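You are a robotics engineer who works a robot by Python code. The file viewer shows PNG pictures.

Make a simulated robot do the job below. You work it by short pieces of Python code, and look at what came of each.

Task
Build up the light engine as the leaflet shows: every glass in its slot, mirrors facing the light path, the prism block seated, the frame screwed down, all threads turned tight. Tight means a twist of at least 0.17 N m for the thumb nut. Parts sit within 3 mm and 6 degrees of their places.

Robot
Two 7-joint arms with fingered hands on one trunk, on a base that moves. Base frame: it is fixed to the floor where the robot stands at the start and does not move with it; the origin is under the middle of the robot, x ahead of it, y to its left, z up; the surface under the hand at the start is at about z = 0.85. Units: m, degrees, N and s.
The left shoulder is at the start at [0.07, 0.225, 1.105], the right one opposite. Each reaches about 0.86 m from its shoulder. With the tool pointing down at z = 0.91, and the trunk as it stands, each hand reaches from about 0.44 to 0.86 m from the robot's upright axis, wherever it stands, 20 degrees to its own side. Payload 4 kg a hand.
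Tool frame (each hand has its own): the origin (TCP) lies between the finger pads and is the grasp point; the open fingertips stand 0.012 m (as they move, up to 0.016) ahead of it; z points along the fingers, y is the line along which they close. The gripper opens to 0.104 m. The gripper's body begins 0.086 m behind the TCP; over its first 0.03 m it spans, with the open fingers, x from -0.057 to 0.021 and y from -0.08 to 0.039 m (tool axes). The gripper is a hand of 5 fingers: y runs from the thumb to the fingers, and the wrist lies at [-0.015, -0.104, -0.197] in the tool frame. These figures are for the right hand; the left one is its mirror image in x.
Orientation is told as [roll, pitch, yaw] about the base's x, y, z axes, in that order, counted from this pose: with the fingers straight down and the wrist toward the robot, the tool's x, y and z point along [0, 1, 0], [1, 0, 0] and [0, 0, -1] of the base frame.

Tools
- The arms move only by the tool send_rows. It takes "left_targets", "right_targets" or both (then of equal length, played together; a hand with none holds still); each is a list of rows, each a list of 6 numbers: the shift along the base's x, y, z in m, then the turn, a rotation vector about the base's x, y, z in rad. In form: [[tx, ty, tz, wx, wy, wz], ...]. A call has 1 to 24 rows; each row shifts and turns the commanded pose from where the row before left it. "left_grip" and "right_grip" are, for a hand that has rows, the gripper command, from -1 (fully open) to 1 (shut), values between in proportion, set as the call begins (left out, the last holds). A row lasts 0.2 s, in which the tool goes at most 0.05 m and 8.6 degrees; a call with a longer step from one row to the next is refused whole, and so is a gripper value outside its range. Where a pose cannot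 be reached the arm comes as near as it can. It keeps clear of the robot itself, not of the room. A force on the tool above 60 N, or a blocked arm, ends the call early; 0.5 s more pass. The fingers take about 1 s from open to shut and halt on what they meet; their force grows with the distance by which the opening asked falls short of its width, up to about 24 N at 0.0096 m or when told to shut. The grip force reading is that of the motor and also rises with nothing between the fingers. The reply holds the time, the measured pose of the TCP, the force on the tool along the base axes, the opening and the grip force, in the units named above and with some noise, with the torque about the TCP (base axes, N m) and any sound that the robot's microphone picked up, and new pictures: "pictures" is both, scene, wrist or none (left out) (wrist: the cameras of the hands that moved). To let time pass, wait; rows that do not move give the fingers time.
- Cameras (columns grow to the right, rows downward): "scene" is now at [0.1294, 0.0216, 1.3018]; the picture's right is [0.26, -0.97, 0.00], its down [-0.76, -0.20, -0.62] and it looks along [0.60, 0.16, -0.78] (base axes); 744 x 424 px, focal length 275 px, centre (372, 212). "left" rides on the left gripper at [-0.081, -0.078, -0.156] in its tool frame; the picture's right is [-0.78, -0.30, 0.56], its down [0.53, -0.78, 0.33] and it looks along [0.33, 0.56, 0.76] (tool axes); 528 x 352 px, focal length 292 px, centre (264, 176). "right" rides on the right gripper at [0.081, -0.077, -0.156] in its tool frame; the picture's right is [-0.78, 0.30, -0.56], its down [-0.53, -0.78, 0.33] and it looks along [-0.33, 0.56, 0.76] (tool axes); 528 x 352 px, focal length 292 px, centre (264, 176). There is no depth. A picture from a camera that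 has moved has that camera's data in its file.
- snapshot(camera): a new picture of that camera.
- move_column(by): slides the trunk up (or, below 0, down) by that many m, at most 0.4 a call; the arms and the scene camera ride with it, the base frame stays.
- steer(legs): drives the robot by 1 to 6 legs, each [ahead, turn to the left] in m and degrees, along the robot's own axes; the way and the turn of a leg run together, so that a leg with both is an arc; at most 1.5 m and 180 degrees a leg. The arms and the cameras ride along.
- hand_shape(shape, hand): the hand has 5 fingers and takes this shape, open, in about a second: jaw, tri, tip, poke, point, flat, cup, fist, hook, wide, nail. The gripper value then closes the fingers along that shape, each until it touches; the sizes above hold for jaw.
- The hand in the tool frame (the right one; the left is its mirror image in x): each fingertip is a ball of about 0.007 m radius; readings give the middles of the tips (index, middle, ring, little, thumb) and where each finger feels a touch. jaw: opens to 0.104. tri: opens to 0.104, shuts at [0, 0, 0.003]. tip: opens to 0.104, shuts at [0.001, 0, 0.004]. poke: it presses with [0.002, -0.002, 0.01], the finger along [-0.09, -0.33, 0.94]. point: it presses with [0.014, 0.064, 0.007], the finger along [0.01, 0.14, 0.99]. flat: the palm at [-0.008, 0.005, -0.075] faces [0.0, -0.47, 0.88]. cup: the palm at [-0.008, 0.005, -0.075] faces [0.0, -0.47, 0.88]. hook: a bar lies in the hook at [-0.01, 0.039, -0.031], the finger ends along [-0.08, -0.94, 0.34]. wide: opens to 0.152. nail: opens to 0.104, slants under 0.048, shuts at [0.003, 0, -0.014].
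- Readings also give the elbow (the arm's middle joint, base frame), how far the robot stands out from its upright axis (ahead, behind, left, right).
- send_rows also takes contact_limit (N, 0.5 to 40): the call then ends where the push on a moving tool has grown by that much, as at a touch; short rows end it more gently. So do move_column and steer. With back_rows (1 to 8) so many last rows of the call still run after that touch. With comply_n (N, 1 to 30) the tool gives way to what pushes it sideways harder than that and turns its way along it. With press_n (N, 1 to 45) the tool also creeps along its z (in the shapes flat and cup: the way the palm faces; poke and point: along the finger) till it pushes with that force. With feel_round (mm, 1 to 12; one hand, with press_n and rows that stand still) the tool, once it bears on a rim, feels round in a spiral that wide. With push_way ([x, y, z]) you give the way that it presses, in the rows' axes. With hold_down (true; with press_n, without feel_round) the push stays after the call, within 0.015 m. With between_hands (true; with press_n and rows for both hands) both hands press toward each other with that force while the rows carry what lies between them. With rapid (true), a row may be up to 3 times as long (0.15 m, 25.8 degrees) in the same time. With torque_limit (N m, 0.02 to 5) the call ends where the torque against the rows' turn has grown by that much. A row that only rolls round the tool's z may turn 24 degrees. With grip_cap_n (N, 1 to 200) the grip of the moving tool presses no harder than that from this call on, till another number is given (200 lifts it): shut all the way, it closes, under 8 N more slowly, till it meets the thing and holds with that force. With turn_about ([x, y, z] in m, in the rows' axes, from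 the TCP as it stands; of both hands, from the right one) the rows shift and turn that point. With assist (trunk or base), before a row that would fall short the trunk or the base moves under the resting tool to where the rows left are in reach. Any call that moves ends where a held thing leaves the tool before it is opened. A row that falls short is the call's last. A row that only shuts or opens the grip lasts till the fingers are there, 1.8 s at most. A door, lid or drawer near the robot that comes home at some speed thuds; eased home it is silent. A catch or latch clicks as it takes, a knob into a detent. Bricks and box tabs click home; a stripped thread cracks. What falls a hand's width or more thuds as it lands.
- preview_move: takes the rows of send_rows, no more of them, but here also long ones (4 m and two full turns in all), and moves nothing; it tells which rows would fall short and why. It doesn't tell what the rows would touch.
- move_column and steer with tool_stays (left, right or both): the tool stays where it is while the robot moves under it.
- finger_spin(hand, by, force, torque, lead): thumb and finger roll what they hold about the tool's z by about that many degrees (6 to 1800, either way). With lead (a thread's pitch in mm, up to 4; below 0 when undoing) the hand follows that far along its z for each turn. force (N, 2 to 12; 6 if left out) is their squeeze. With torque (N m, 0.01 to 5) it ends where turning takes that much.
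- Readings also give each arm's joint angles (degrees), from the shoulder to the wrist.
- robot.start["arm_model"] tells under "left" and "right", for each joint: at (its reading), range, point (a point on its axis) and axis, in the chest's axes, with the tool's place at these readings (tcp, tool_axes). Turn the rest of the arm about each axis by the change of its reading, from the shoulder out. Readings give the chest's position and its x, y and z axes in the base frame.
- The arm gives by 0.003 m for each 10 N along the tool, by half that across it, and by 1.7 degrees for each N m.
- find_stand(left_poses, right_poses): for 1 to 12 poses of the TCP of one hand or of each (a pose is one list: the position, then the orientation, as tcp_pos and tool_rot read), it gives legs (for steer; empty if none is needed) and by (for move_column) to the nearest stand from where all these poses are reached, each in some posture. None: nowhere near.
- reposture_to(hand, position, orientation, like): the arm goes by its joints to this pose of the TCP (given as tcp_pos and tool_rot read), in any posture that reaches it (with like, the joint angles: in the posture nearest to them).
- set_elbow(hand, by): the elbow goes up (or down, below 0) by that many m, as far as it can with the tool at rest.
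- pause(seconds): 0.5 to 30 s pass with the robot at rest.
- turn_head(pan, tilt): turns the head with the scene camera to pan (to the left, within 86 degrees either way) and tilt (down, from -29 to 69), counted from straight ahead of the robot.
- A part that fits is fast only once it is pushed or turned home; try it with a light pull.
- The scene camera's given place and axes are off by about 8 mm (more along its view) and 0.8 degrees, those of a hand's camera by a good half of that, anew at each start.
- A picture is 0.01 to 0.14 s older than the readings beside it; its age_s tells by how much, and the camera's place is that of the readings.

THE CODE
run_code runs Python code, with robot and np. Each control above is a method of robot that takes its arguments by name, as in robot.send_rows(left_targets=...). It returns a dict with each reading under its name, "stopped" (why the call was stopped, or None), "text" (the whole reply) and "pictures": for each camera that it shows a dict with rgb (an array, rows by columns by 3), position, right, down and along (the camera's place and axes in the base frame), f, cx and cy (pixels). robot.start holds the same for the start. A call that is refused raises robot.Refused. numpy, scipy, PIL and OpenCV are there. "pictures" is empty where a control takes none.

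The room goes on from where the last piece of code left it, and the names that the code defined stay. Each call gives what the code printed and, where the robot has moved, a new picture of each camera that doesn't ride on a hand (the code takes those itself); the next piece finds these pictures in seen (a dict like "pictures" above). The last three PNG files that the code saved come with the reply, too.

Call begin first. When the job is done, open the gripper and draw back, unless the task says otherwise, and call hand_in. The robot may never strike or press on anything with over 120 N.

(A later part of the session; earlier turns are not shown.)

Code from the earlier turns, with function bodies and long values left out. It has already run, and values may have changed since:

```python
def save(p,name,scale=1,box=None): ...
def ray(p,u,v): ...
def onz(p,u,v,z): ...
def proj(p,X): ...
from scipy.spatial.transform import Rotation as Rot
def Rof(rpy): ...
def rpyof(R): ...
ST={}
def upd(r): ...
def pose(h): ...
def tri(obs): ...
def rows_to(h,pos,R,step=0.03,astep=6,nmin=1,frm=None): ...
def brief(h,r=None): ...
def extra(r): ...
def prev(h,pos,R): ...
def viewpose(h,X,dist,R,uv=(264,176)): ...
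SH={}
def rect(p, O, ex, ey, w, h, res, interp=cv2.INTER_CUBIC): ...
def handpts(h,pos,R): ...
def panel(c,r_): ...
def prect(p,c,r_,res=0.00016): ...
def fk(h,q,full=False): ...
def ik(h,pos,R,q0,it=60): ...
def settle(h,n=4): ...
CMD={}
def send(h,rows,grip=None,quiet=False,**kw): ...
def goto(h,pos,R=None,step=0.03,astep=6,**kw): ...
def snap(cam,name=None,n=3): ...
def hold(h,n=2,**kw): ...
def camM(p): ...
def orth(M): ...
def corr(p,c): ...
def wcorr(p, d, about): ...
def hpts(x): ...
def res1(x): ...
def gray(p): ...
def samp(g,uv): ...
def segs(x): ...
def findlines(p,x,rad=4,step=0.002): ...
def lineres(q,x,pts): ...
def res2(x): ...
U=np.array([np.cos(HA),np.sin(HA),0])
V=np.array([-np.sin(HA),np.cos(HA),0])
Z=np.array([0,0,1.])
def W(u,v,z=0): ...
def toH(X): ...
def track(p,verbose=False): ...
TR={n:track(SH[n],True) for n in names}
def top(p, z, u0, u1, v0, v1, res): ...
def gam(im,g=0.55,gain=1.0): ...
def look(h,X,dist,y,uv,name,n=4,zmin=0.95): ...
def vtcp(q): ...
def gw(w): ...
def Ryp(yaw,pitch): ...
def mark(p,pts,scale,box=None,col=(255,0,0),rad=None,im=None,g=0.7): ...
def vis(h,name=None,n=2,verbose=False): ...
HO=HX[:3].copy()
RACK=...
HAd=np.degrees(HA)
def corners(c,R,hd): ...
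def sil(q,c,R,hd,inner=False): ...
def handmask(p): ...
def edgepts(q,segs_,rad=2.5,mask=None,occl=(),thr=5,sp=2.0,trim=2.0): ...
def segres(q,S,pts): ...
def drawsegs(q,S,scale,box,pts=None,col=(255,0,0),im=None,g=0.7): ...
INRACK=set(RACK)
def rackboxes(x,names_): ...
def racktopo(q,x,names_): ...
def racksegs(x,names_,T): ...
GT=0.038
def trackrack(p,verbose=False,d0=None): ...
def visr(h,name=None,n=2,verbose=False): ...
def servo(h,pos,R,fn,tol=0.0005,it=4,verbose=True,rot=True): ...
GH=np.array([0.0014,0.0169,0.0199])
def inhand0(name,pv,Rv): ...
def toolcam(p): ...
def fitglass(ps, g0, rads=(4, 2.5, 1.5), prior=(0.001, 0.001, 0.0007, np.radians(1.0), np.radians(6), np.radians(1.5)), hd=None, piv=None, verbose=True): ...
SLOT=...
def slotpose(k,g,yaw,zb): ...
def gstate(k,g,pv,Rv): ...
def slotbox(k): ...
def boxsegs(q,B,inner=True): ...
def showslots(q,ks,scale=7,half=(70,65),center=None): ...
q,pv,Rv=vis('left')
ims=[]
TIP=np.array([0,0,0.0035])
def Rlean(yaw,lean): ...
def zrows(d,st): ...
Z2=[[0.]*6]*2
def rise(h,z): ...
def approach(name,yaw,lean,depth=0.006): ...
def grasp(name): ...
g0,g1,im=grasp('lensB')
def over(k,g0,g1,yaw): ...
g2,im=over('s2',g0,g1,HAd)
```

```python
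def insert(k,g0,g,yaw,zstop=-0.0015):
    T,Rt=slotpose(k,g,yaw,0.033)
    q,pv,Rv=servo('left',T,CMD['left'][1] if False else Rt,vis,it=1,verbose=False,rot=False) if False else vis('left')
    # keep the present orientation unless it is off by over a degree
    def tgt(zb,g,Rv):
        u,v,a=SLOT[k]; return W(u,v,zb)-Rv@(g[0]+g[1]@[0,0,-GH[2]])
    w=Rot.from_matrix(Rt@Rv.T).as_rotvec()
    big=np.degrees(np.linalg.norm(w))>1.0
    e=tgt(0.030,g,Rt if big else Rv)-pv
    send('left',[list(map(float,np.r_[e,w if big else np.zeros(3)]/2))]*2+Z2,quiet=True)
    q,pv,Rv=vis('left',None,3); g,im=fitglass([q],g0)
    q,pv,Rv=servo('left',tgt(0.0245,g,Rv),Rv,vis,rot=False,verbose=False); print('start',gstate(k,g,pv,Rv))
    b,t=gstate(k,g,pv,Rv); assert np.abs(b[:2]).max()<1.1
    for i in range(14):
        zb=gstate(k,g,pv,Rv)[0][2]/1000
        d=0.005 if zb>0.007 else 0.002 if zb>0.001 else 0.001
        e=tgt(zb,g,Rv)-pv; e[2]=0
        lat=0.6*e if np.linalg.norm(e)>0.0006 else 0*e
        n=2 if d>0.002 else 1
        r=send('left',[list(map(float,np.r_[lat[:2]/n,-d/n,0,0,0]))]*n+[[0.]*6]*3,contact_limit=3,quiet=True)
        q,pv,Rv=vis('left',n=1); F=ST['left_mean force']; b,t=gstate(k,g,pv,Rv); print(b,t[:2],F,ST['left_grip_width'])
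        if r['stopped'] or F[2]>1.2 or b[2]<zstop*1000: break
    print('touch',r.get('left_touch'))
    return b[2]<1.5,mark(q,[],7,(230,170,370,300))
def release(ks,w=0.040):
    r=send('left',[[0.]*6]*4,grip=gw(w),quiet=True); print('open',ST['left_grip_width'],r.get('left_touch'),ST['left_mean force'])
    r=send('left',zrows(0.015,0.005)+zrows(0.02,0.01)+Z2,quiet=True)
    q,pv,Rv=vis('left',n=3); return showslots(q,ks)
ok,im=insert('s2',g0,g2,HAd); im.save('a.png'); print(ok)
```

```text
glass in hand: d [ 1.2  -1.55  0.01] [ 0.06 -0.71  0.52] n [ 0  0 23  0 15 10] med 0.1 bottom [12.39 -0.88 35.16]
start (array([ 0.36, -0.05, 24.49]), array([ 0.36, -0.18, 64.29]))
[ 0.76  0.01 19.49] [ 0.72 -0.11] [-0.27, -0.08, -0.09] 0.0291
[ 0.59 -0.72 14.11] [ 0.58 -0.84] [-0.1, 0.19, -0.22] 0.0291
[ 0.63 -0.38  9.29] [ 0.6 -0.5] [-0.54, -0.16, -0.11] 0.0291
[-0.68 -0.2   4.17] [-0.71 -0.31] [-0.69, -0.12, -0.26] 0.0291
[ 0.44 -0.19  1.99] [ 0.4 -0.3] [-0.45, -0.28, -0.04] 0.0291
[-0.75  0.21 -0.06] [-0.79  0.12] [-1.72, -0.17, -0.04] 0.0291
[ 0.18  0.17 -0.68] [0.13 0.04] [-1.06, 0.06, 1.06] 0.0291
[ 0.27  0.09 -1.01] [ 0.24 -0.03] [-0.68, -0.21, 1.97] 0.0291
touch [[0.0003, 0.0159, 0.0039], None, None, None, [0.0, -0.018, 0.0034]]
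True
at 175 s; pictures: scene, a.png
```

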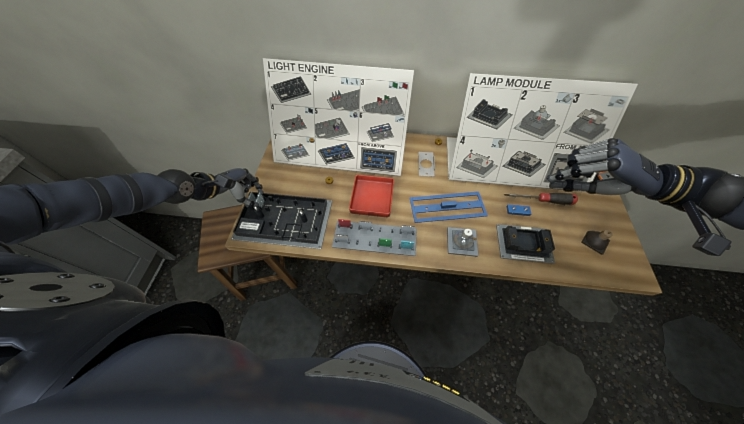

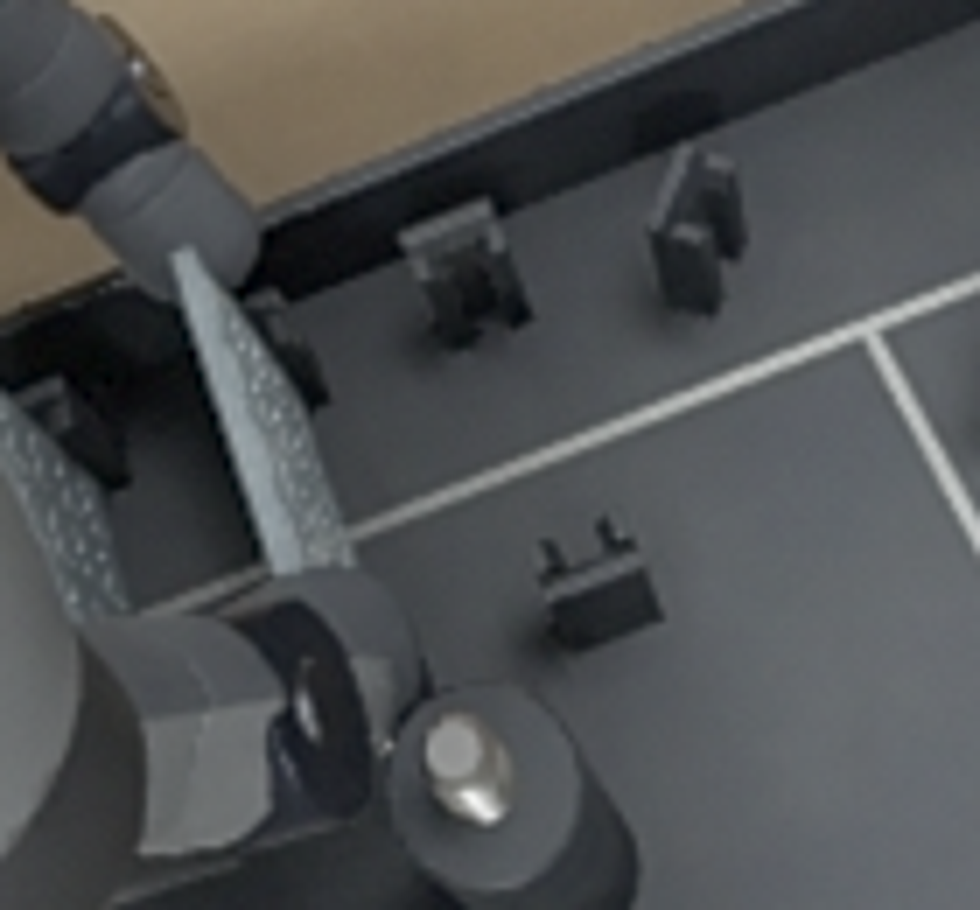

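```python
release(['s1','s2'],0.039).save('a.png')
approach('teal',HAd-90,-8).save('b.png'); print(ST['left_joint angles'])
```

```text
open 0.0379 [None, None, None, None, [-0.0026, -0.0358, 0.0051]] [1.11, 0.65, 0.6]
  servo err [-0.21 -4.07 -6.52] [-0.65  0.5  -0.28]
  servo err [ 0.64 -1.   -0.59] [-0.12  0.07  0.19]
  servo err [-0.25 -0.07  0.55] [-0.12  0.02  0.17]
  servo err [ 0.39 -0.54 -0.96] [-0.16  0.02  0.16]
  servo err [ 0.25 -0.56  0.06] [-0.12  0.07  0.14]
  servo err [-0.02  0.66  0.37] [-0.13  0.01  0.15]
  servo err [0.08 0.57 0.08] [-0.19 -0.    0.13]
touch None F [-0.05, 0.32, 0.17]
[47.8, 33.2, -83.4, 100.0, 55.7, -41.9, -18.5]
at 190 s; pictures: scene, a.png, b.png
```

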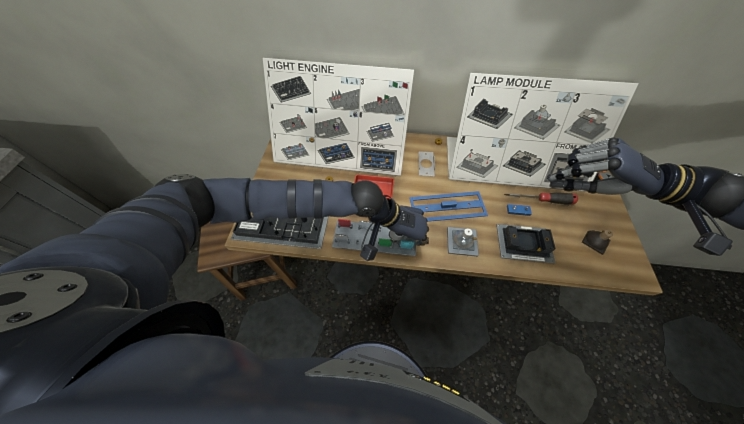

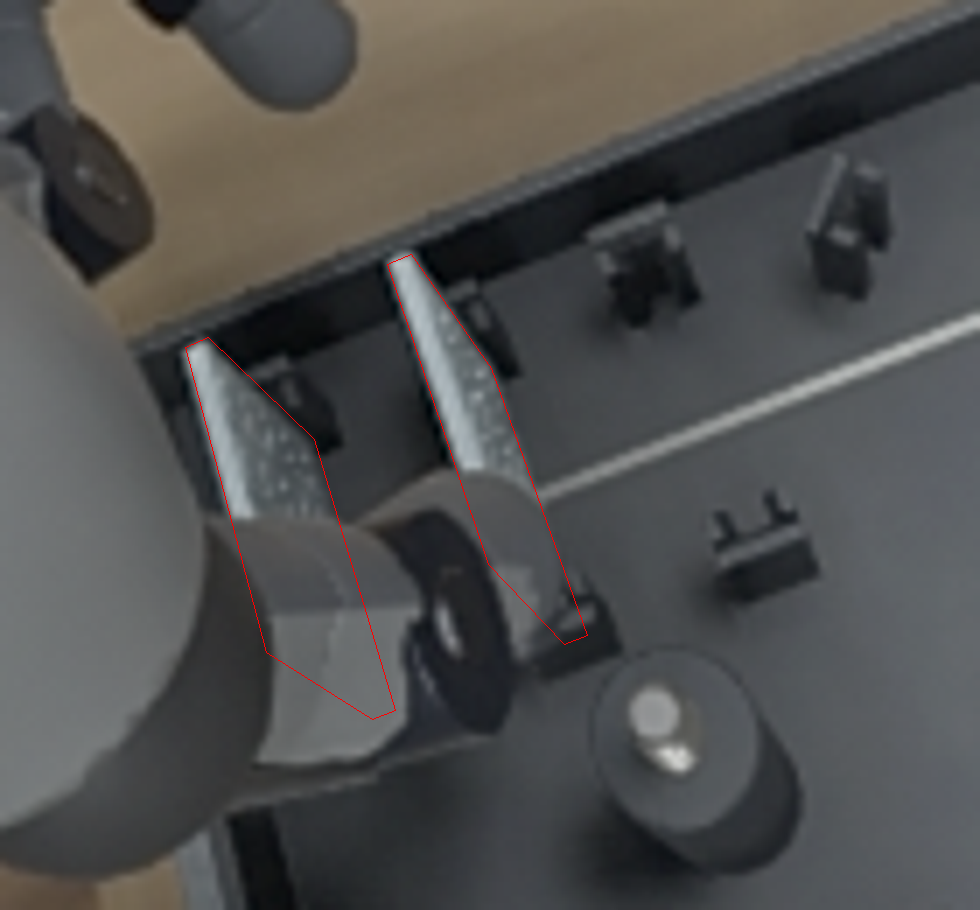

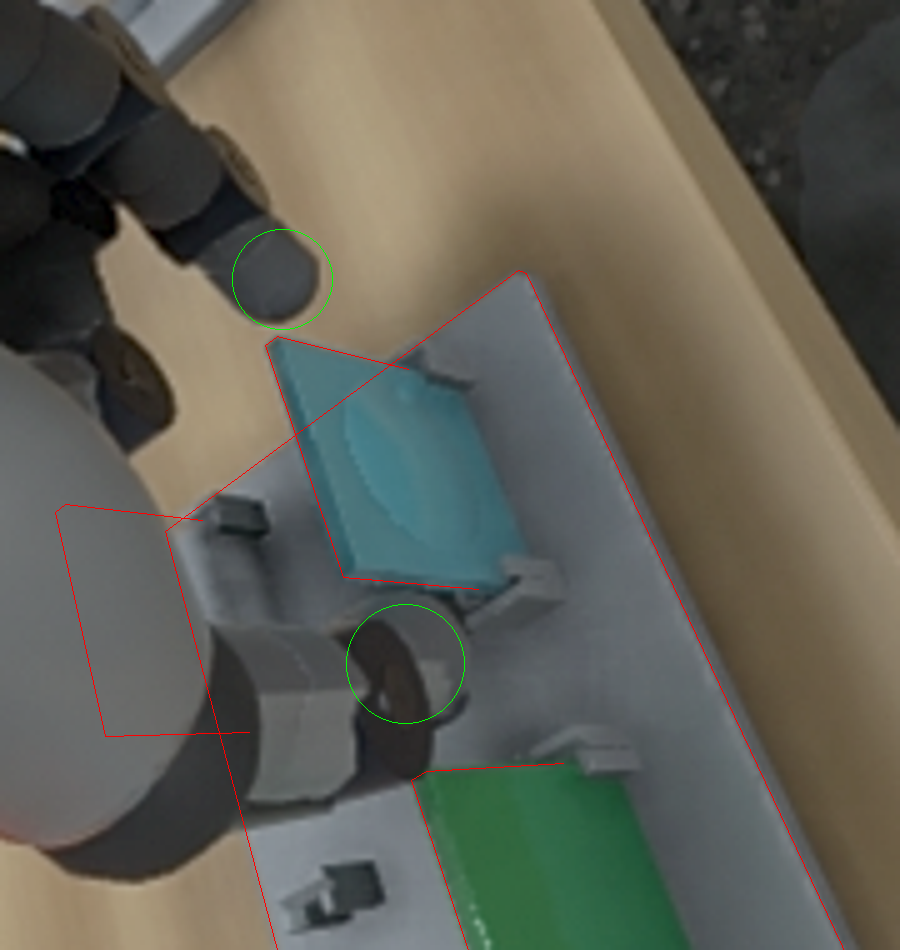

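```python
save(gam(SH['R1']['rgb'],0.7),'c.png',10,(425,55,475,140))
g0,g1,im=grasp('teal')
g2,im=over('s3',g0,g1,HAd); im.save('b.png')
```

```text
grip 0.0285 7.0 [[0.0001, 0.0161, 0.0041], None, None, None, [0.0002, -0.018, 0.0023]] [0.04, -0.01, 0.28]
g0 [-1.9193 -0.4708 17.3663]
lifted 0.0278 6.7 [[-0.001, 0.0165, 0.0042], None, None, None, [-0.0011, -0.0181, 0.004]] [0.25, -0.28, 0.31]
glass in hand: d [-0.59  0.1   0.78] [-0.13  0.4  -1.05] n [ 7  0 23  0 27 15] med 0.04 bottom [-5.02 -0.19 37.89]
track [75 35 35  5 23] d [-0.6434 -0.9259 -0.0081] [-0.0933 -0.0445 -0.0171] med 0.018
glass in hand: d [-0.23  0.1   1.04] [ 0.38 -0.47 -0.23] n [ 8  0 22  0 28 15] med 0.09 bottom [-5.17 -0.56 38.07]
(array([-4.16, -0.64, 41.89]), array([-4.64,  0.07, 81.68])) [28.4, 76.7, -59.4, 107.8, 29.2, -46.7, 58.6]
at 201 s; pictures: scene, c.png, b.png
```

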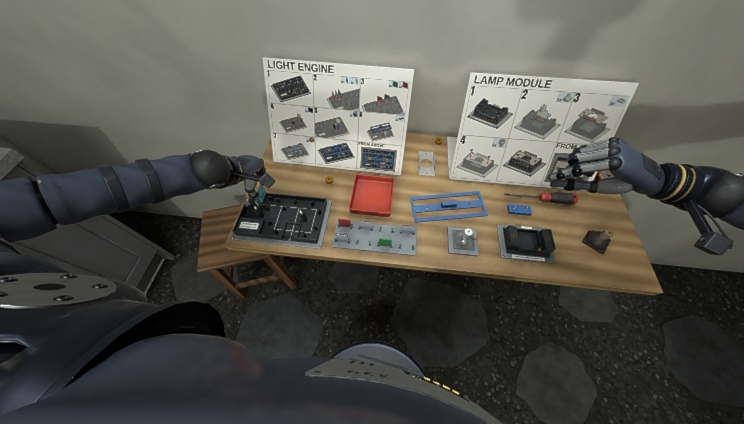

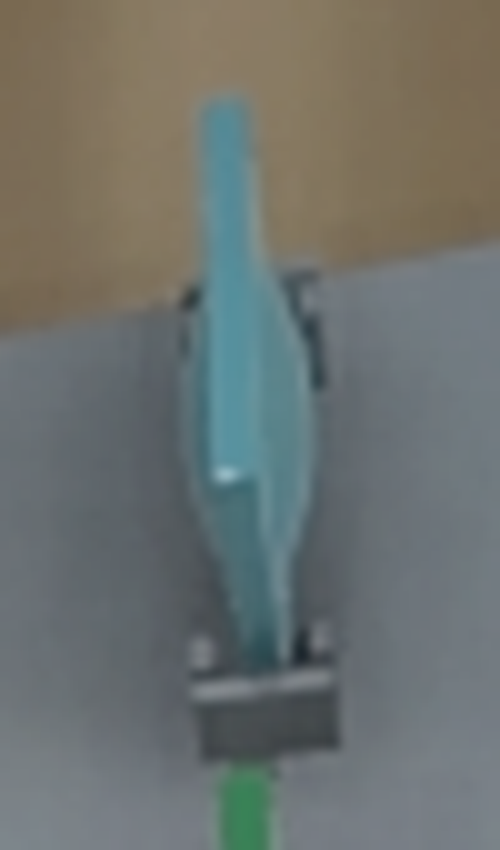

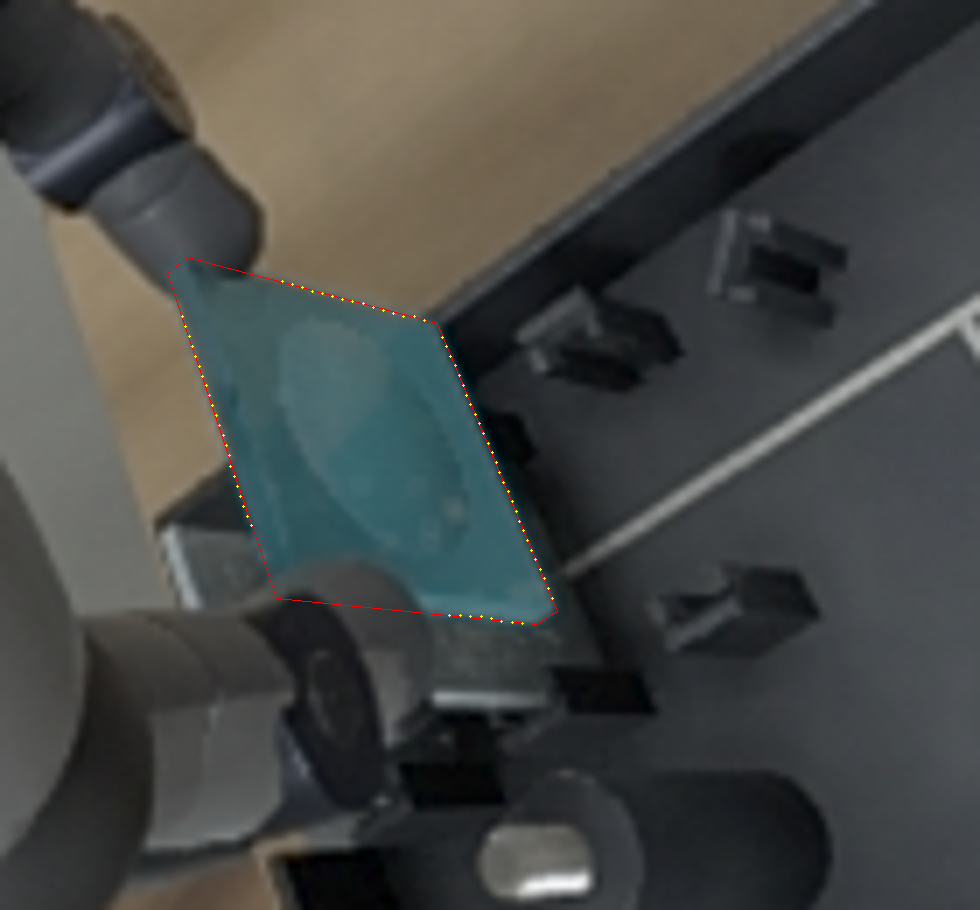

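```python
CMD['left']=(CMD['left'][0]+0.0042*V,CMD['left'][1])
ok,im=insert('s3',g0,g2,HAd); im.save('a.png'); print(ok)
if ok: release(['s1','s2','s3'],0.039).save('b.png')
```

```text
glass in hand: d [-0.   -0.25  0.08] [0.2  0.05 1.63] n [ 8  0 22  0 28 15] med 0.12 bottom [-4.62 -0.96 37.16]
start (array([-0.24,  0.42, 24.4 ]), array([ 0.07,  0.5 , 64.2 ]))
[ 0.26  0.55 19.94] [0.52 0.64] [0.27, 0.18, -0.1] 0.0281
[ 0.05  0.25 15.18] [0.33 0.35] [0.14, 0.15, -0.48] 0.0281
[-0.05  0.42 10.49] [0.23 0.5 ] [-0.4, 0.09, -0.07] 0.0281
[ 1.26 -0.12  5.14] [ 1.53 -0.03] [0.14, 0.39, -0.35] 0.0281
[ 0.15 -0.16  2.76] [ 0.42 -0.07] [0.09, 0.11, -0.18] 0.0281
[ 0.13 -0.02  0.48] [0.41 0.09] [0.21, -0.55, -0.12] 0.0281
[-0.16  0.01  0.36] [0.1  0.12] [-0.21, 0.3, -0.08] 0.0275
[-0.05 -0.01 -0.37] [0.23 0.06] [-0.58, 0.38, 0.95] 0.0275
[-0.59 -0.15 -0.8 ] [-0.29 -0.12] [-0.39, -0.09, 2.29] 0.0272
touch [[-0.0007, 0.0158, 0.0036], None, None, None, [-0.0003, -0.0186, 0.0034]]
True
open 0.0377 None [-0.01, -0.11, 0.49]
at 217 s; pictures: scene, a.png, b.png
```

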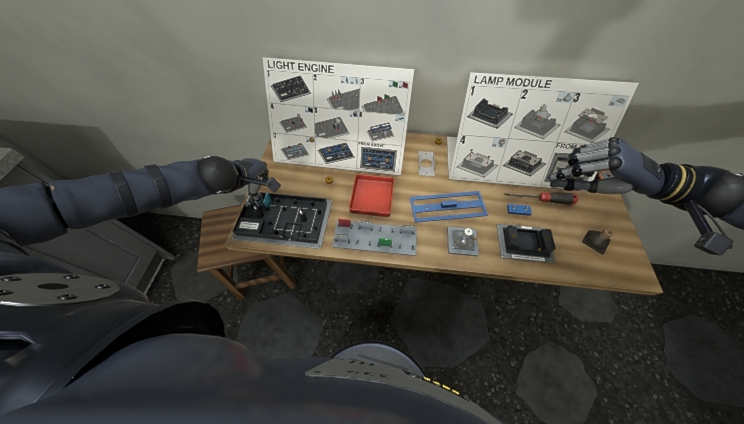

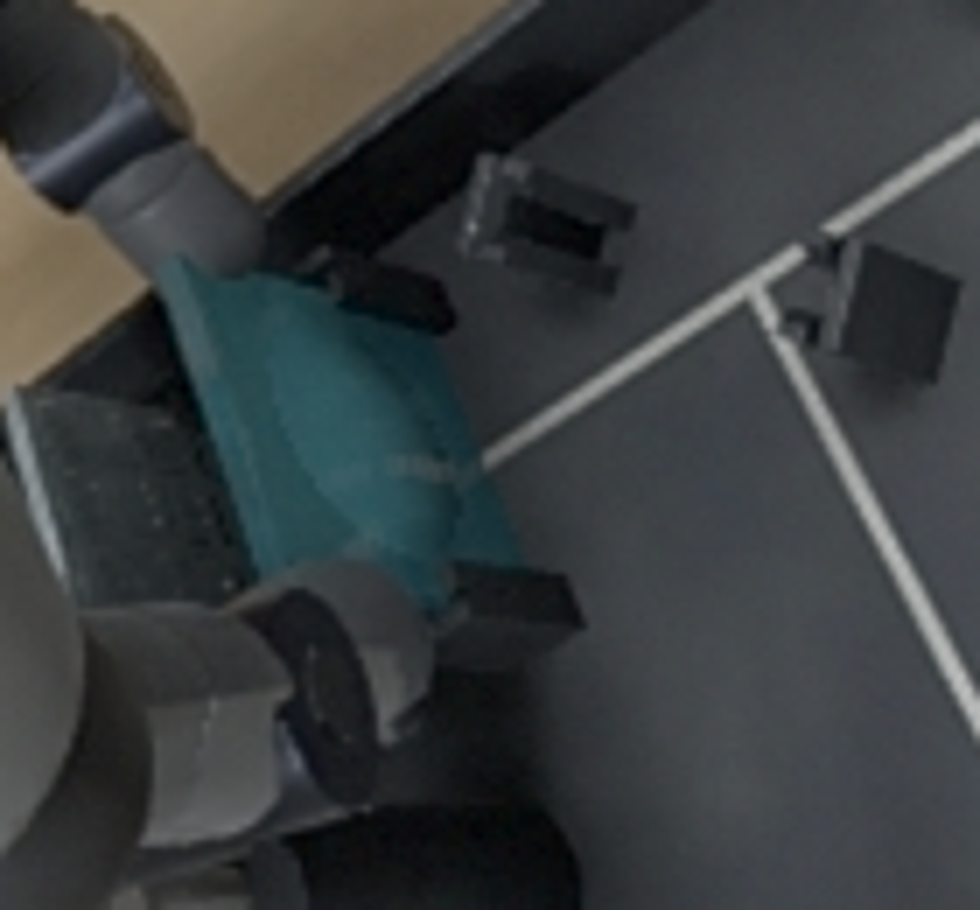

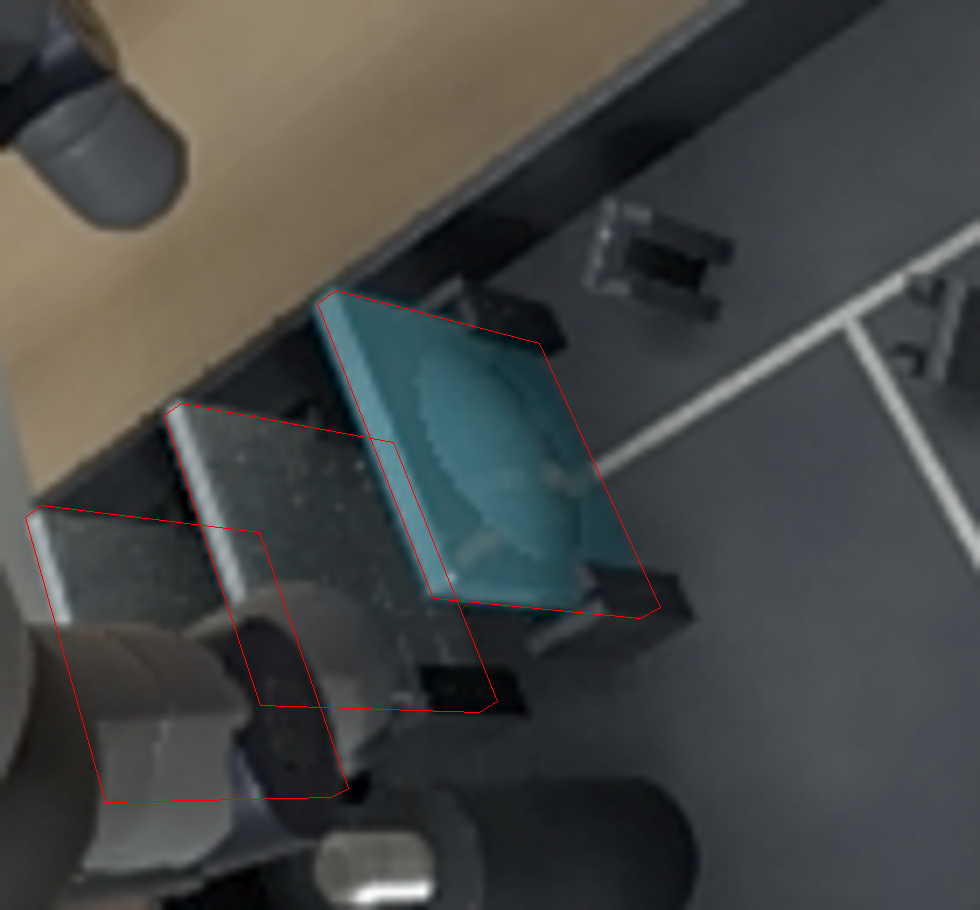

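```python
approach('red',HAd-90,0).save('a.png')
g0,g1,im=grasp('red')
g2,im=over('red',g0,g1,HAd-135); im.save('b.png')
```

```text
servo err [-0.28 -0.27 -6.34] [-0.28  0.34 -0.05]
  servo err [-0.93 -0.86 -1.06] [-0.24 -0.17 -0.07]
  servo err [0.13 0.14 0.02] [-0.34 -0.04 -0.09]
  servo err [-0.29  0.32  0.53] [-0.13 -0.3  -0.05]
touch None F [0.09, -0.05, -0.36]
grip 0.0289 6.9 [[-0.0001, 0.016, 0.0037], None, None, None, [-0.0007, -0.0173, 0.0032]] [0.11, 0.11, -0.02]
g0 [-0.3167 -0.4512 16.1667]
lifted 0.0286 7.2 [[0.0003, 0.0154, 0.0039], None, None, None, [-0.0006, -0.0184, 0.0033]] [0.13, -0.03, -0.15]
glass in hand: d [ 0.39 -0.28  0.24] [ 0.17  0.4  -0.08] n [ 4  0 23  0 27 13] med 0.07 bottom [ 0.45 -0.87 36.31]
track [48 32 33 17 39] d [1.3976 0.0367 0.2824] [-0.0061 -0.0186 -0.0173] med 0.014
glass in hand: d [1.2  0.06 1.48] [0.13 0.84 1.6 ] n [ 4  0 22  0 27 13] med 0.08 bottom [ 1.52 -0.51 37.54]
(array([ 2.97, -0.09, 41.84]), array([ 2.4 , -0.3 , 81.63])) [54.2, 51.1, -66.8, 58.5, 104.8, -95.0, -124.7]
at 234 s; pictures: scene, a.png, b.png
```

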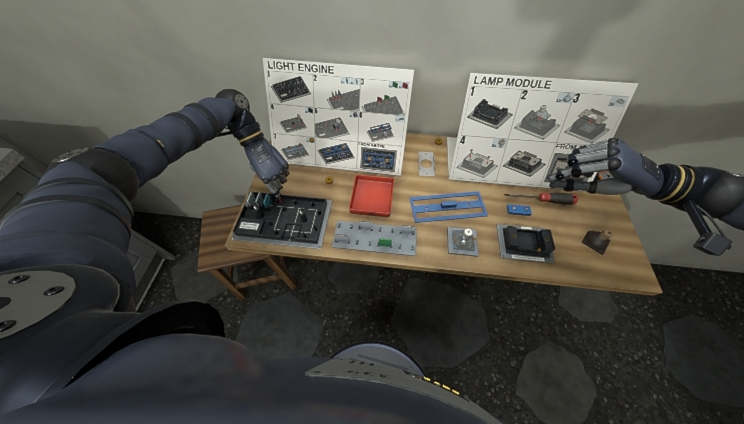

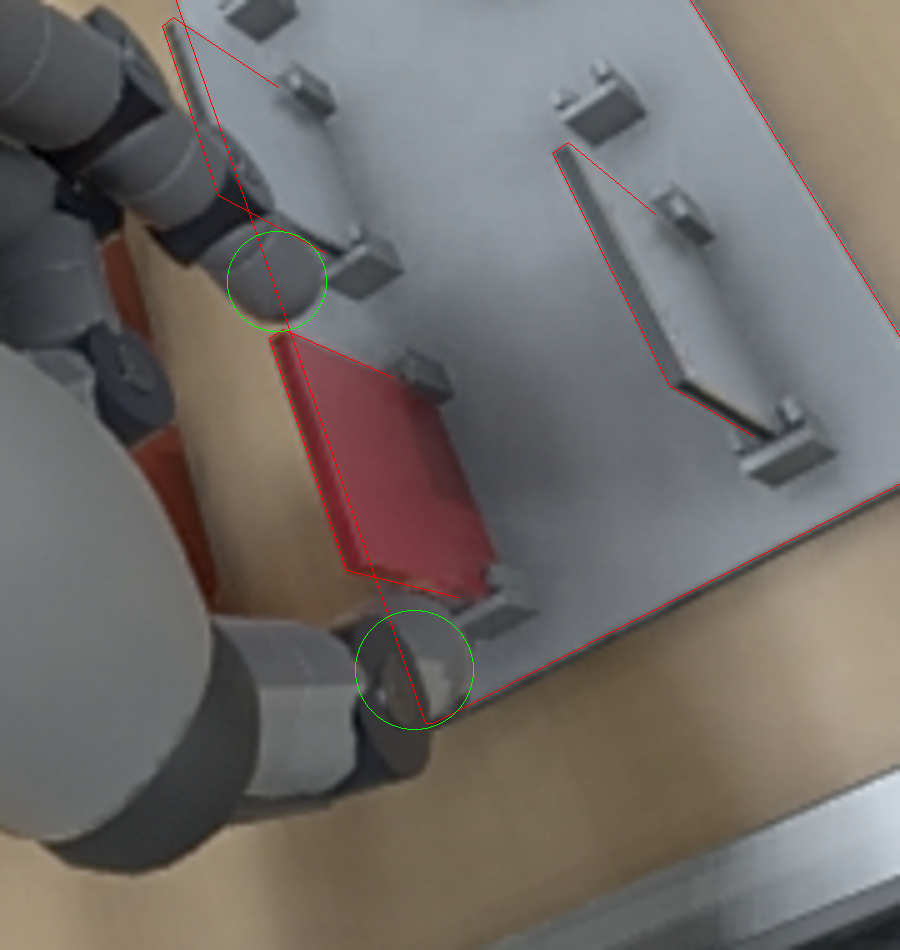

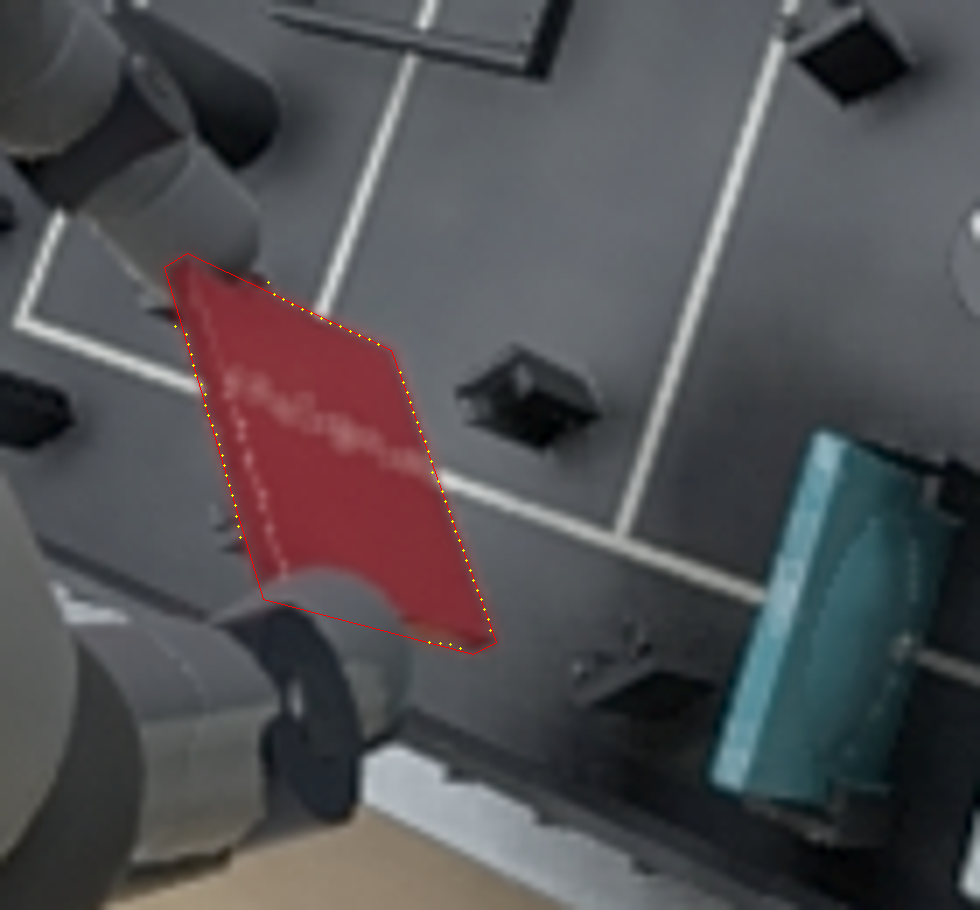

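```python
ok,im=insert('red',g0,g2,HAd-135); im.save('a.png'); print(ok)
if ok: release(['s3','red'],0.039).save('b.png')
def prevpath(h,way):
    rows=[];cur=CMD[h]
    for pos,R in way:
        R=np.array(R); R=Rof(R) if R.shape==(3,) else R
        rows+=rows_to(h,pos,R,0.12,30,frm=cur); cur=(np.array(pos),R)
    r=robot.preview_move(**{h+'_targets':rows}); print(len(rows),r['text']); return r
prevpath('left',[(W(*RACK['green'],0.11),[0,0,HAd-90]),(W(0.0758,0,0.12),[0,0,HAd+45]),(W(0.0758,0,0.037),[0,0,HAd+45])]);
prevpath('left',[(W(*RACK['green'],0.11),[0,0,HAd-90]),(W(0.0,0.0519,0.12),[0,0,HAd+45]),(W(0.0,0.0519,0.037),[0,0,HAd+45])]);
prevpath('left',[(W(*RACK['green'],0.11),[0,0,HAd-90]),(W(0.0,-0.0519,0.12),[0,0,HAd-225]),(W(0.0,-0.0519,0.037),[0,0,HAd-225])]);
```

```text
glass in hand: d [0.78 0.11 1.47] [-0.04  0.41  0.01] n [ 4  0 22  0 27 13] med 0.19 bottom [ 0.85 -0.36 37.54]
start (array([-0.48, -0.04, 24.95]), array([-0.12,  0.04, 64.75]))
[-0.59  0.34 19.79] [-0.21  0.44] [-0.29, 0.01, -0.56] 0.0283
[-0.65 -0.3  14.1 ] [-0.28 -0.21] [-0.29, -0.08, -0.14] 0.0283
[-0.39  0.01  9.62] [-0.02  0.1 ] [0.1, -0.04, -0.16] 0.0279
[-0.22  0.35  5.21] [0.16 0.43] [0.19, -0.18, -0.05] 0.0278
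[-0.05  0.35  3.  ] [0.33 0.44] [-0.02, 0.0, 0.15] 0.0278
[0.08 0.37 0.86] [0.45 0.46] [-0.12, 0.08, 0.11] 0.0278
[ 0.16  0.44 -0.27] [0.54 0.53] [0.07, 0.01, 0.17] 0.0278
[ 0.26  0.52 -0.81] [0.63 0.6 ] [0.12, 0.13, 1.55] 0.0278
touch [[0.0006, 0.0171, 0.004], None, None, None, [-0.0001, -0.0168, 0.0036]]
True
open 0.0377 None [0.05, 0.18, 0.39]
9 every row is in reach
left fingertips at the last pose, as now bent (base frame): [[0.45, 0.361, 0.891], [0.424, 0.342, 0.943], [0.41, 0.349, 0.95], [0.4, 0.356, 0.957], [0.417, 0.318, 0.892]]
9 every row is in reach
left fingertips at the last pose, as now bent (base frame): [[0.368, 0.402, 0.891], [0.342, 0.383, 0.943], [0.328, 0.39, 0.95], [0.318, 0.397, 0.957], [0.335, 0.359, 0.892]]
9 every row is in reach
left fingertips at the last pose, as now bent (base frame): [[0.345, 0.294, 0.891], [0.364, 0.269, 0.943], [0.357, 0.254, 0.95], [0.35, 0.244, 0.957], [0.388, 0.262, 0.892]]
at 251 s; pictures: scene, a.png, b.png
```

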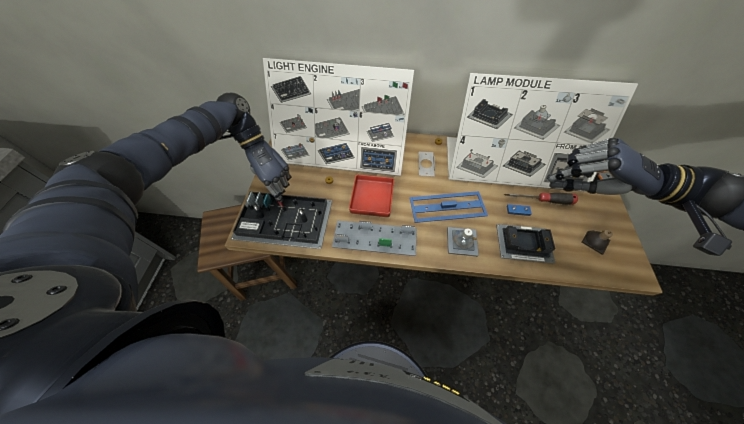

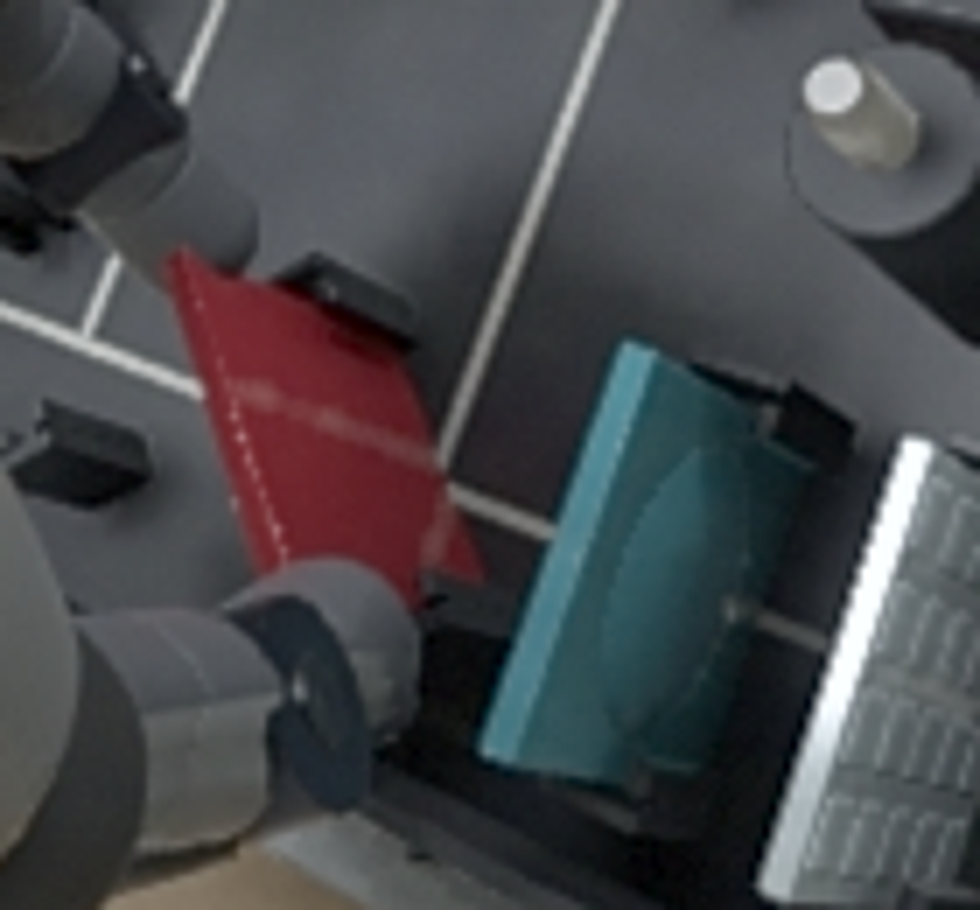

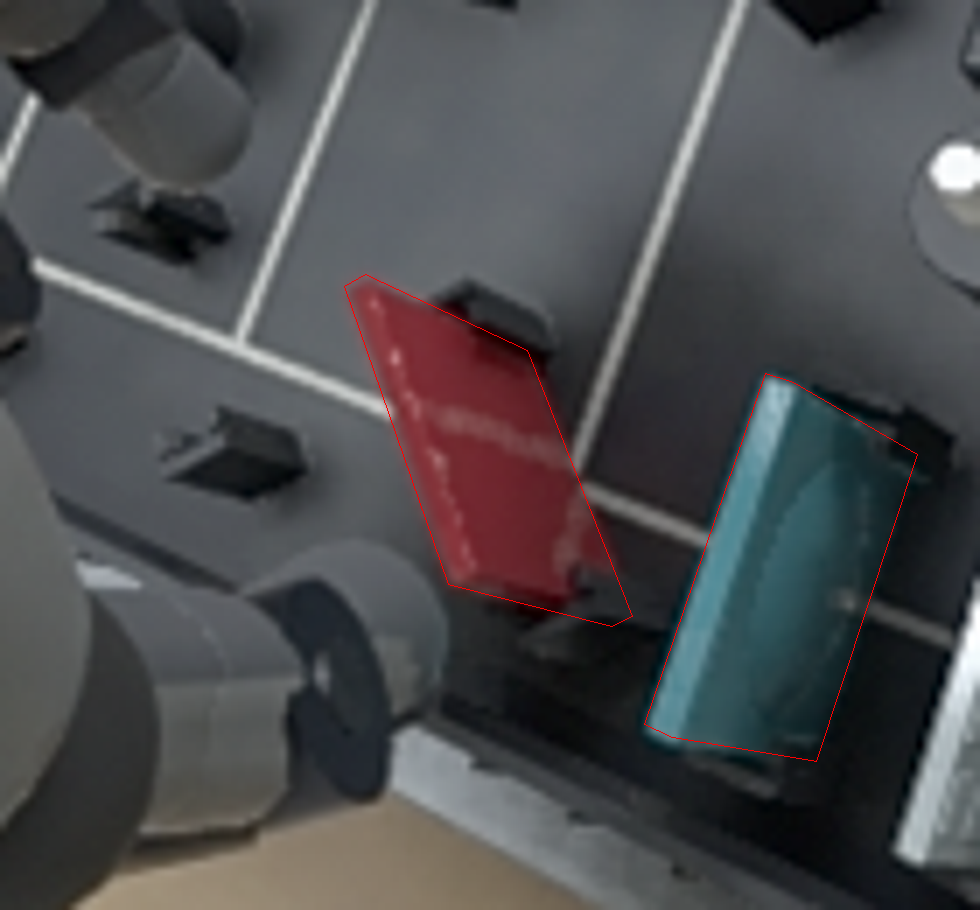

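```python
approach('green',HAd-90,0).save('a.png')
g0,g1,im=grasp('green')
g2,im=over('green',g0,g1,HAd+45); im.save('b.png')
```

```text
servo err [-0.38 -0.51 -7.64] [-0.33  0.34  0.38]
  servo err [ 0.63  0.49 -0.34] [-0.25 -0.07 -0.16]
  servo err [-0.73 -0.01  0.75] [ 0.07 -0.19 -0.17]
  servo err [ 0.37 -0.94  0.6 ] [ 0.02 -0.14 -0.21]
  servo err [ 0.4   0.27 -0.42] [-0.09 -0.02 -0.25]
  servo err [ 0.94 -0.06 -0.4 ] [ 0.2  -0.19 -0.2 ]
  servo err [-0.75  0.79 -0.46] [ 0.04 -0.1  -0.27]
  servo err [-0.76 -0.15 -0.46] [ 0.06 -0.17 -0.24]
  servo err [ 0.15  0.14 -0.06] [ 0.16 -0.11 -0.2 ]
touch None F [-0.51, 0.05, 0.32]
grip 0.0275 6.8 [[0.0, 0.0147, 0.0039], None, None, None, [-0.0004, -0.0188, 0.0028]] [-0.11, -0.24, 0.18]
g0 [ 0.2678 -0.1451 17.8276]
lifted 0.0271 6.9 [[-0.0004, 0.0159, 0.0042], None, None, None, [0.0012, -0.0185, 0.0035]] [-0.04, 0.07, -0.17]
glass in hand: d [ 0.2  -0.57  0.11] [-0.09  0.85 -0.16] n [ 5  0 24  0 27 12] med 0.04 bottom [ 1.01 -0.72 37.83]
track [31  3 24 24 15] d [-0.2637 -0.8872  1.1616] [-0.0117  0.0404 -0.0566] med 0.015
glass in hand: d [ 0.06 -0.51 -0.09] [ 0.07 -0.76 -0.02] n [ 5  0 23  0 27 12] med 0.11 bottom [-0.09 -0.76 37.64]
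(array([ 3.82,  0.52, 42.36]), array([ 3.11,  0.7 , 82.15])) [25.1, 50.6, -47.1, 109.3, 15.2, -92.9, 96.5]
at 274 s; pictures: scene, a.png, b.png
```

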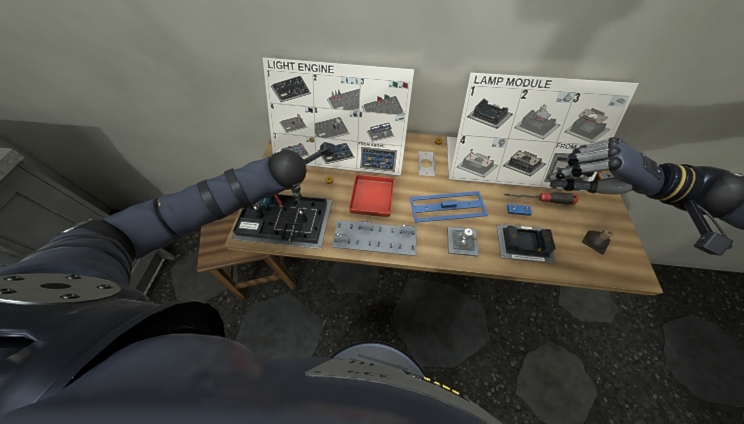

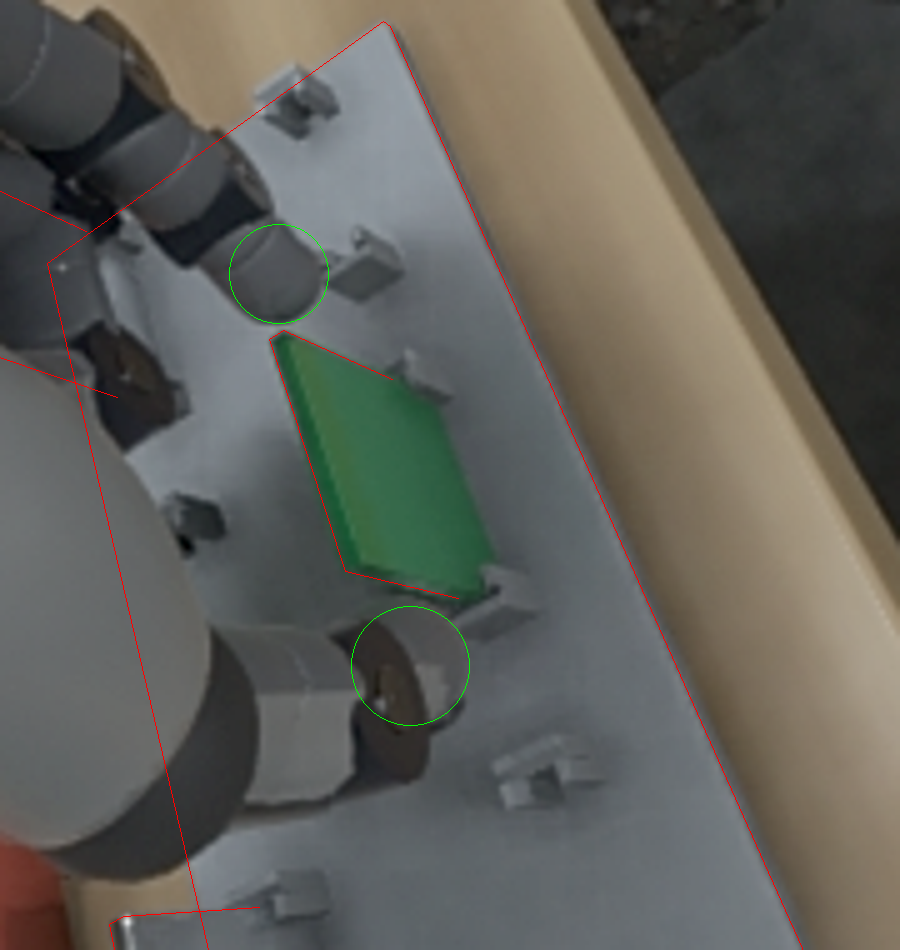

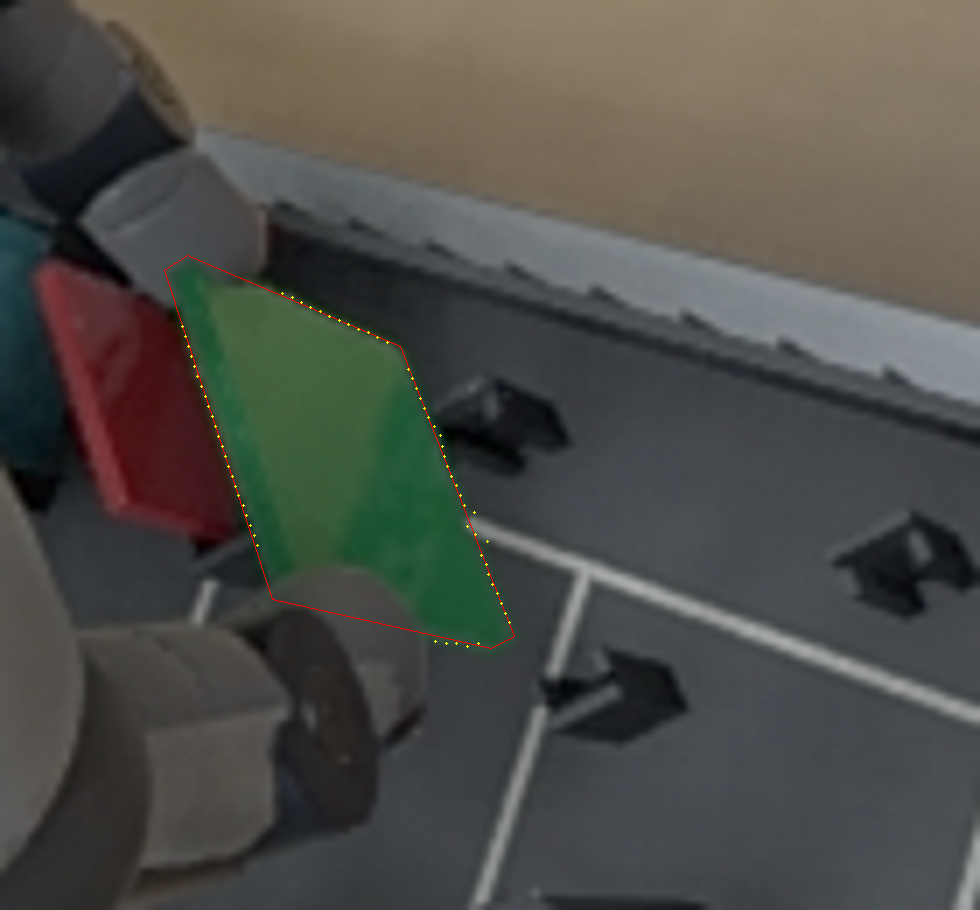

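```python
ok,im=insert('green',g0,g2,HAd+45); im.save('a.png'); print(ok)
assert ok
release(['red','green'],0.0385).save('b.png')
approach('mirBR',HAd-90,0).save('c.png')
```

```text
glass in hand: d [0.41 0.16 0.05] [ 0.35 -0.23  0.04] n [ 6  0 23  0 26 12] med 0.13 bottom [ 0.58 -0.26 37.78]
start (array([ 0.22, -0.04, 25.1 ]), array([ 0.33,  0.34, 64.9 ]))
[-0.65 -0.02 19.61] [-0.52  0.37] [-0.25, 0.27, -0.38] 0.0288
[ 0.43 -0.13 15.18] [0.55 0.24] [0.28, 0.26, -0.26] 0.0274
[ 0.52  0.5  10.04] [0.65 0.87] [0.05, -0.29, -0.44] 0.0275
[0.67 0.3  5.32] [0.76 0.69] [-0.33, 0.2, -0.24] 0.0275
[-0.65  0.25  3.05] [-0.52  0.61] [0.34, -0.19, -0.45] 0.0274
[0.23 0.11 1.47] [0.36 0.45] [0.27, 0.43, 0.1] 0.0274
[-0.45  0.13 -0.96] [-0.3   0.51] [0.4, 0.5, 1.1] 0.0274
[-0.36  0.18 -1.22] [-0.24  0.57] [0.25, 0.41, 1.88] 0.0274
touch [[-0.0001, 0.0151, 0.0039], None, None, None, [-0.0005, -0.0177, 0.0033]]
True
open 0.0373 None [-0.03, 0.2, 0.69]
  servo err [-1.71  0.12 -6.93] [-0.21 -0.11 -0.02]
  servo err [-0.3   0.58  0.38] [-0.26 -0.17 -0.04]
  servo err [-0.18 -0.39  0.42] [-0.23 -0.13 -0.06]
  servo err [ 0.14 -1.07  0.54] [-0.26 -0.24 -0.04]
  servo err [-0.01 -0.72  0.08] [-0.21 -0.16 -0.04]
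  servo err [-0.39  0.57 -0.77] [-0.12 -0.05 -0.03]
  servo err [-0.41  0.25 -0.72] [-0.12 -0.06 -0.05]
touch None F [0.54, 0.01, -0.07]
at 301 s; pictures: scene, a.png, b.png, c.png
```

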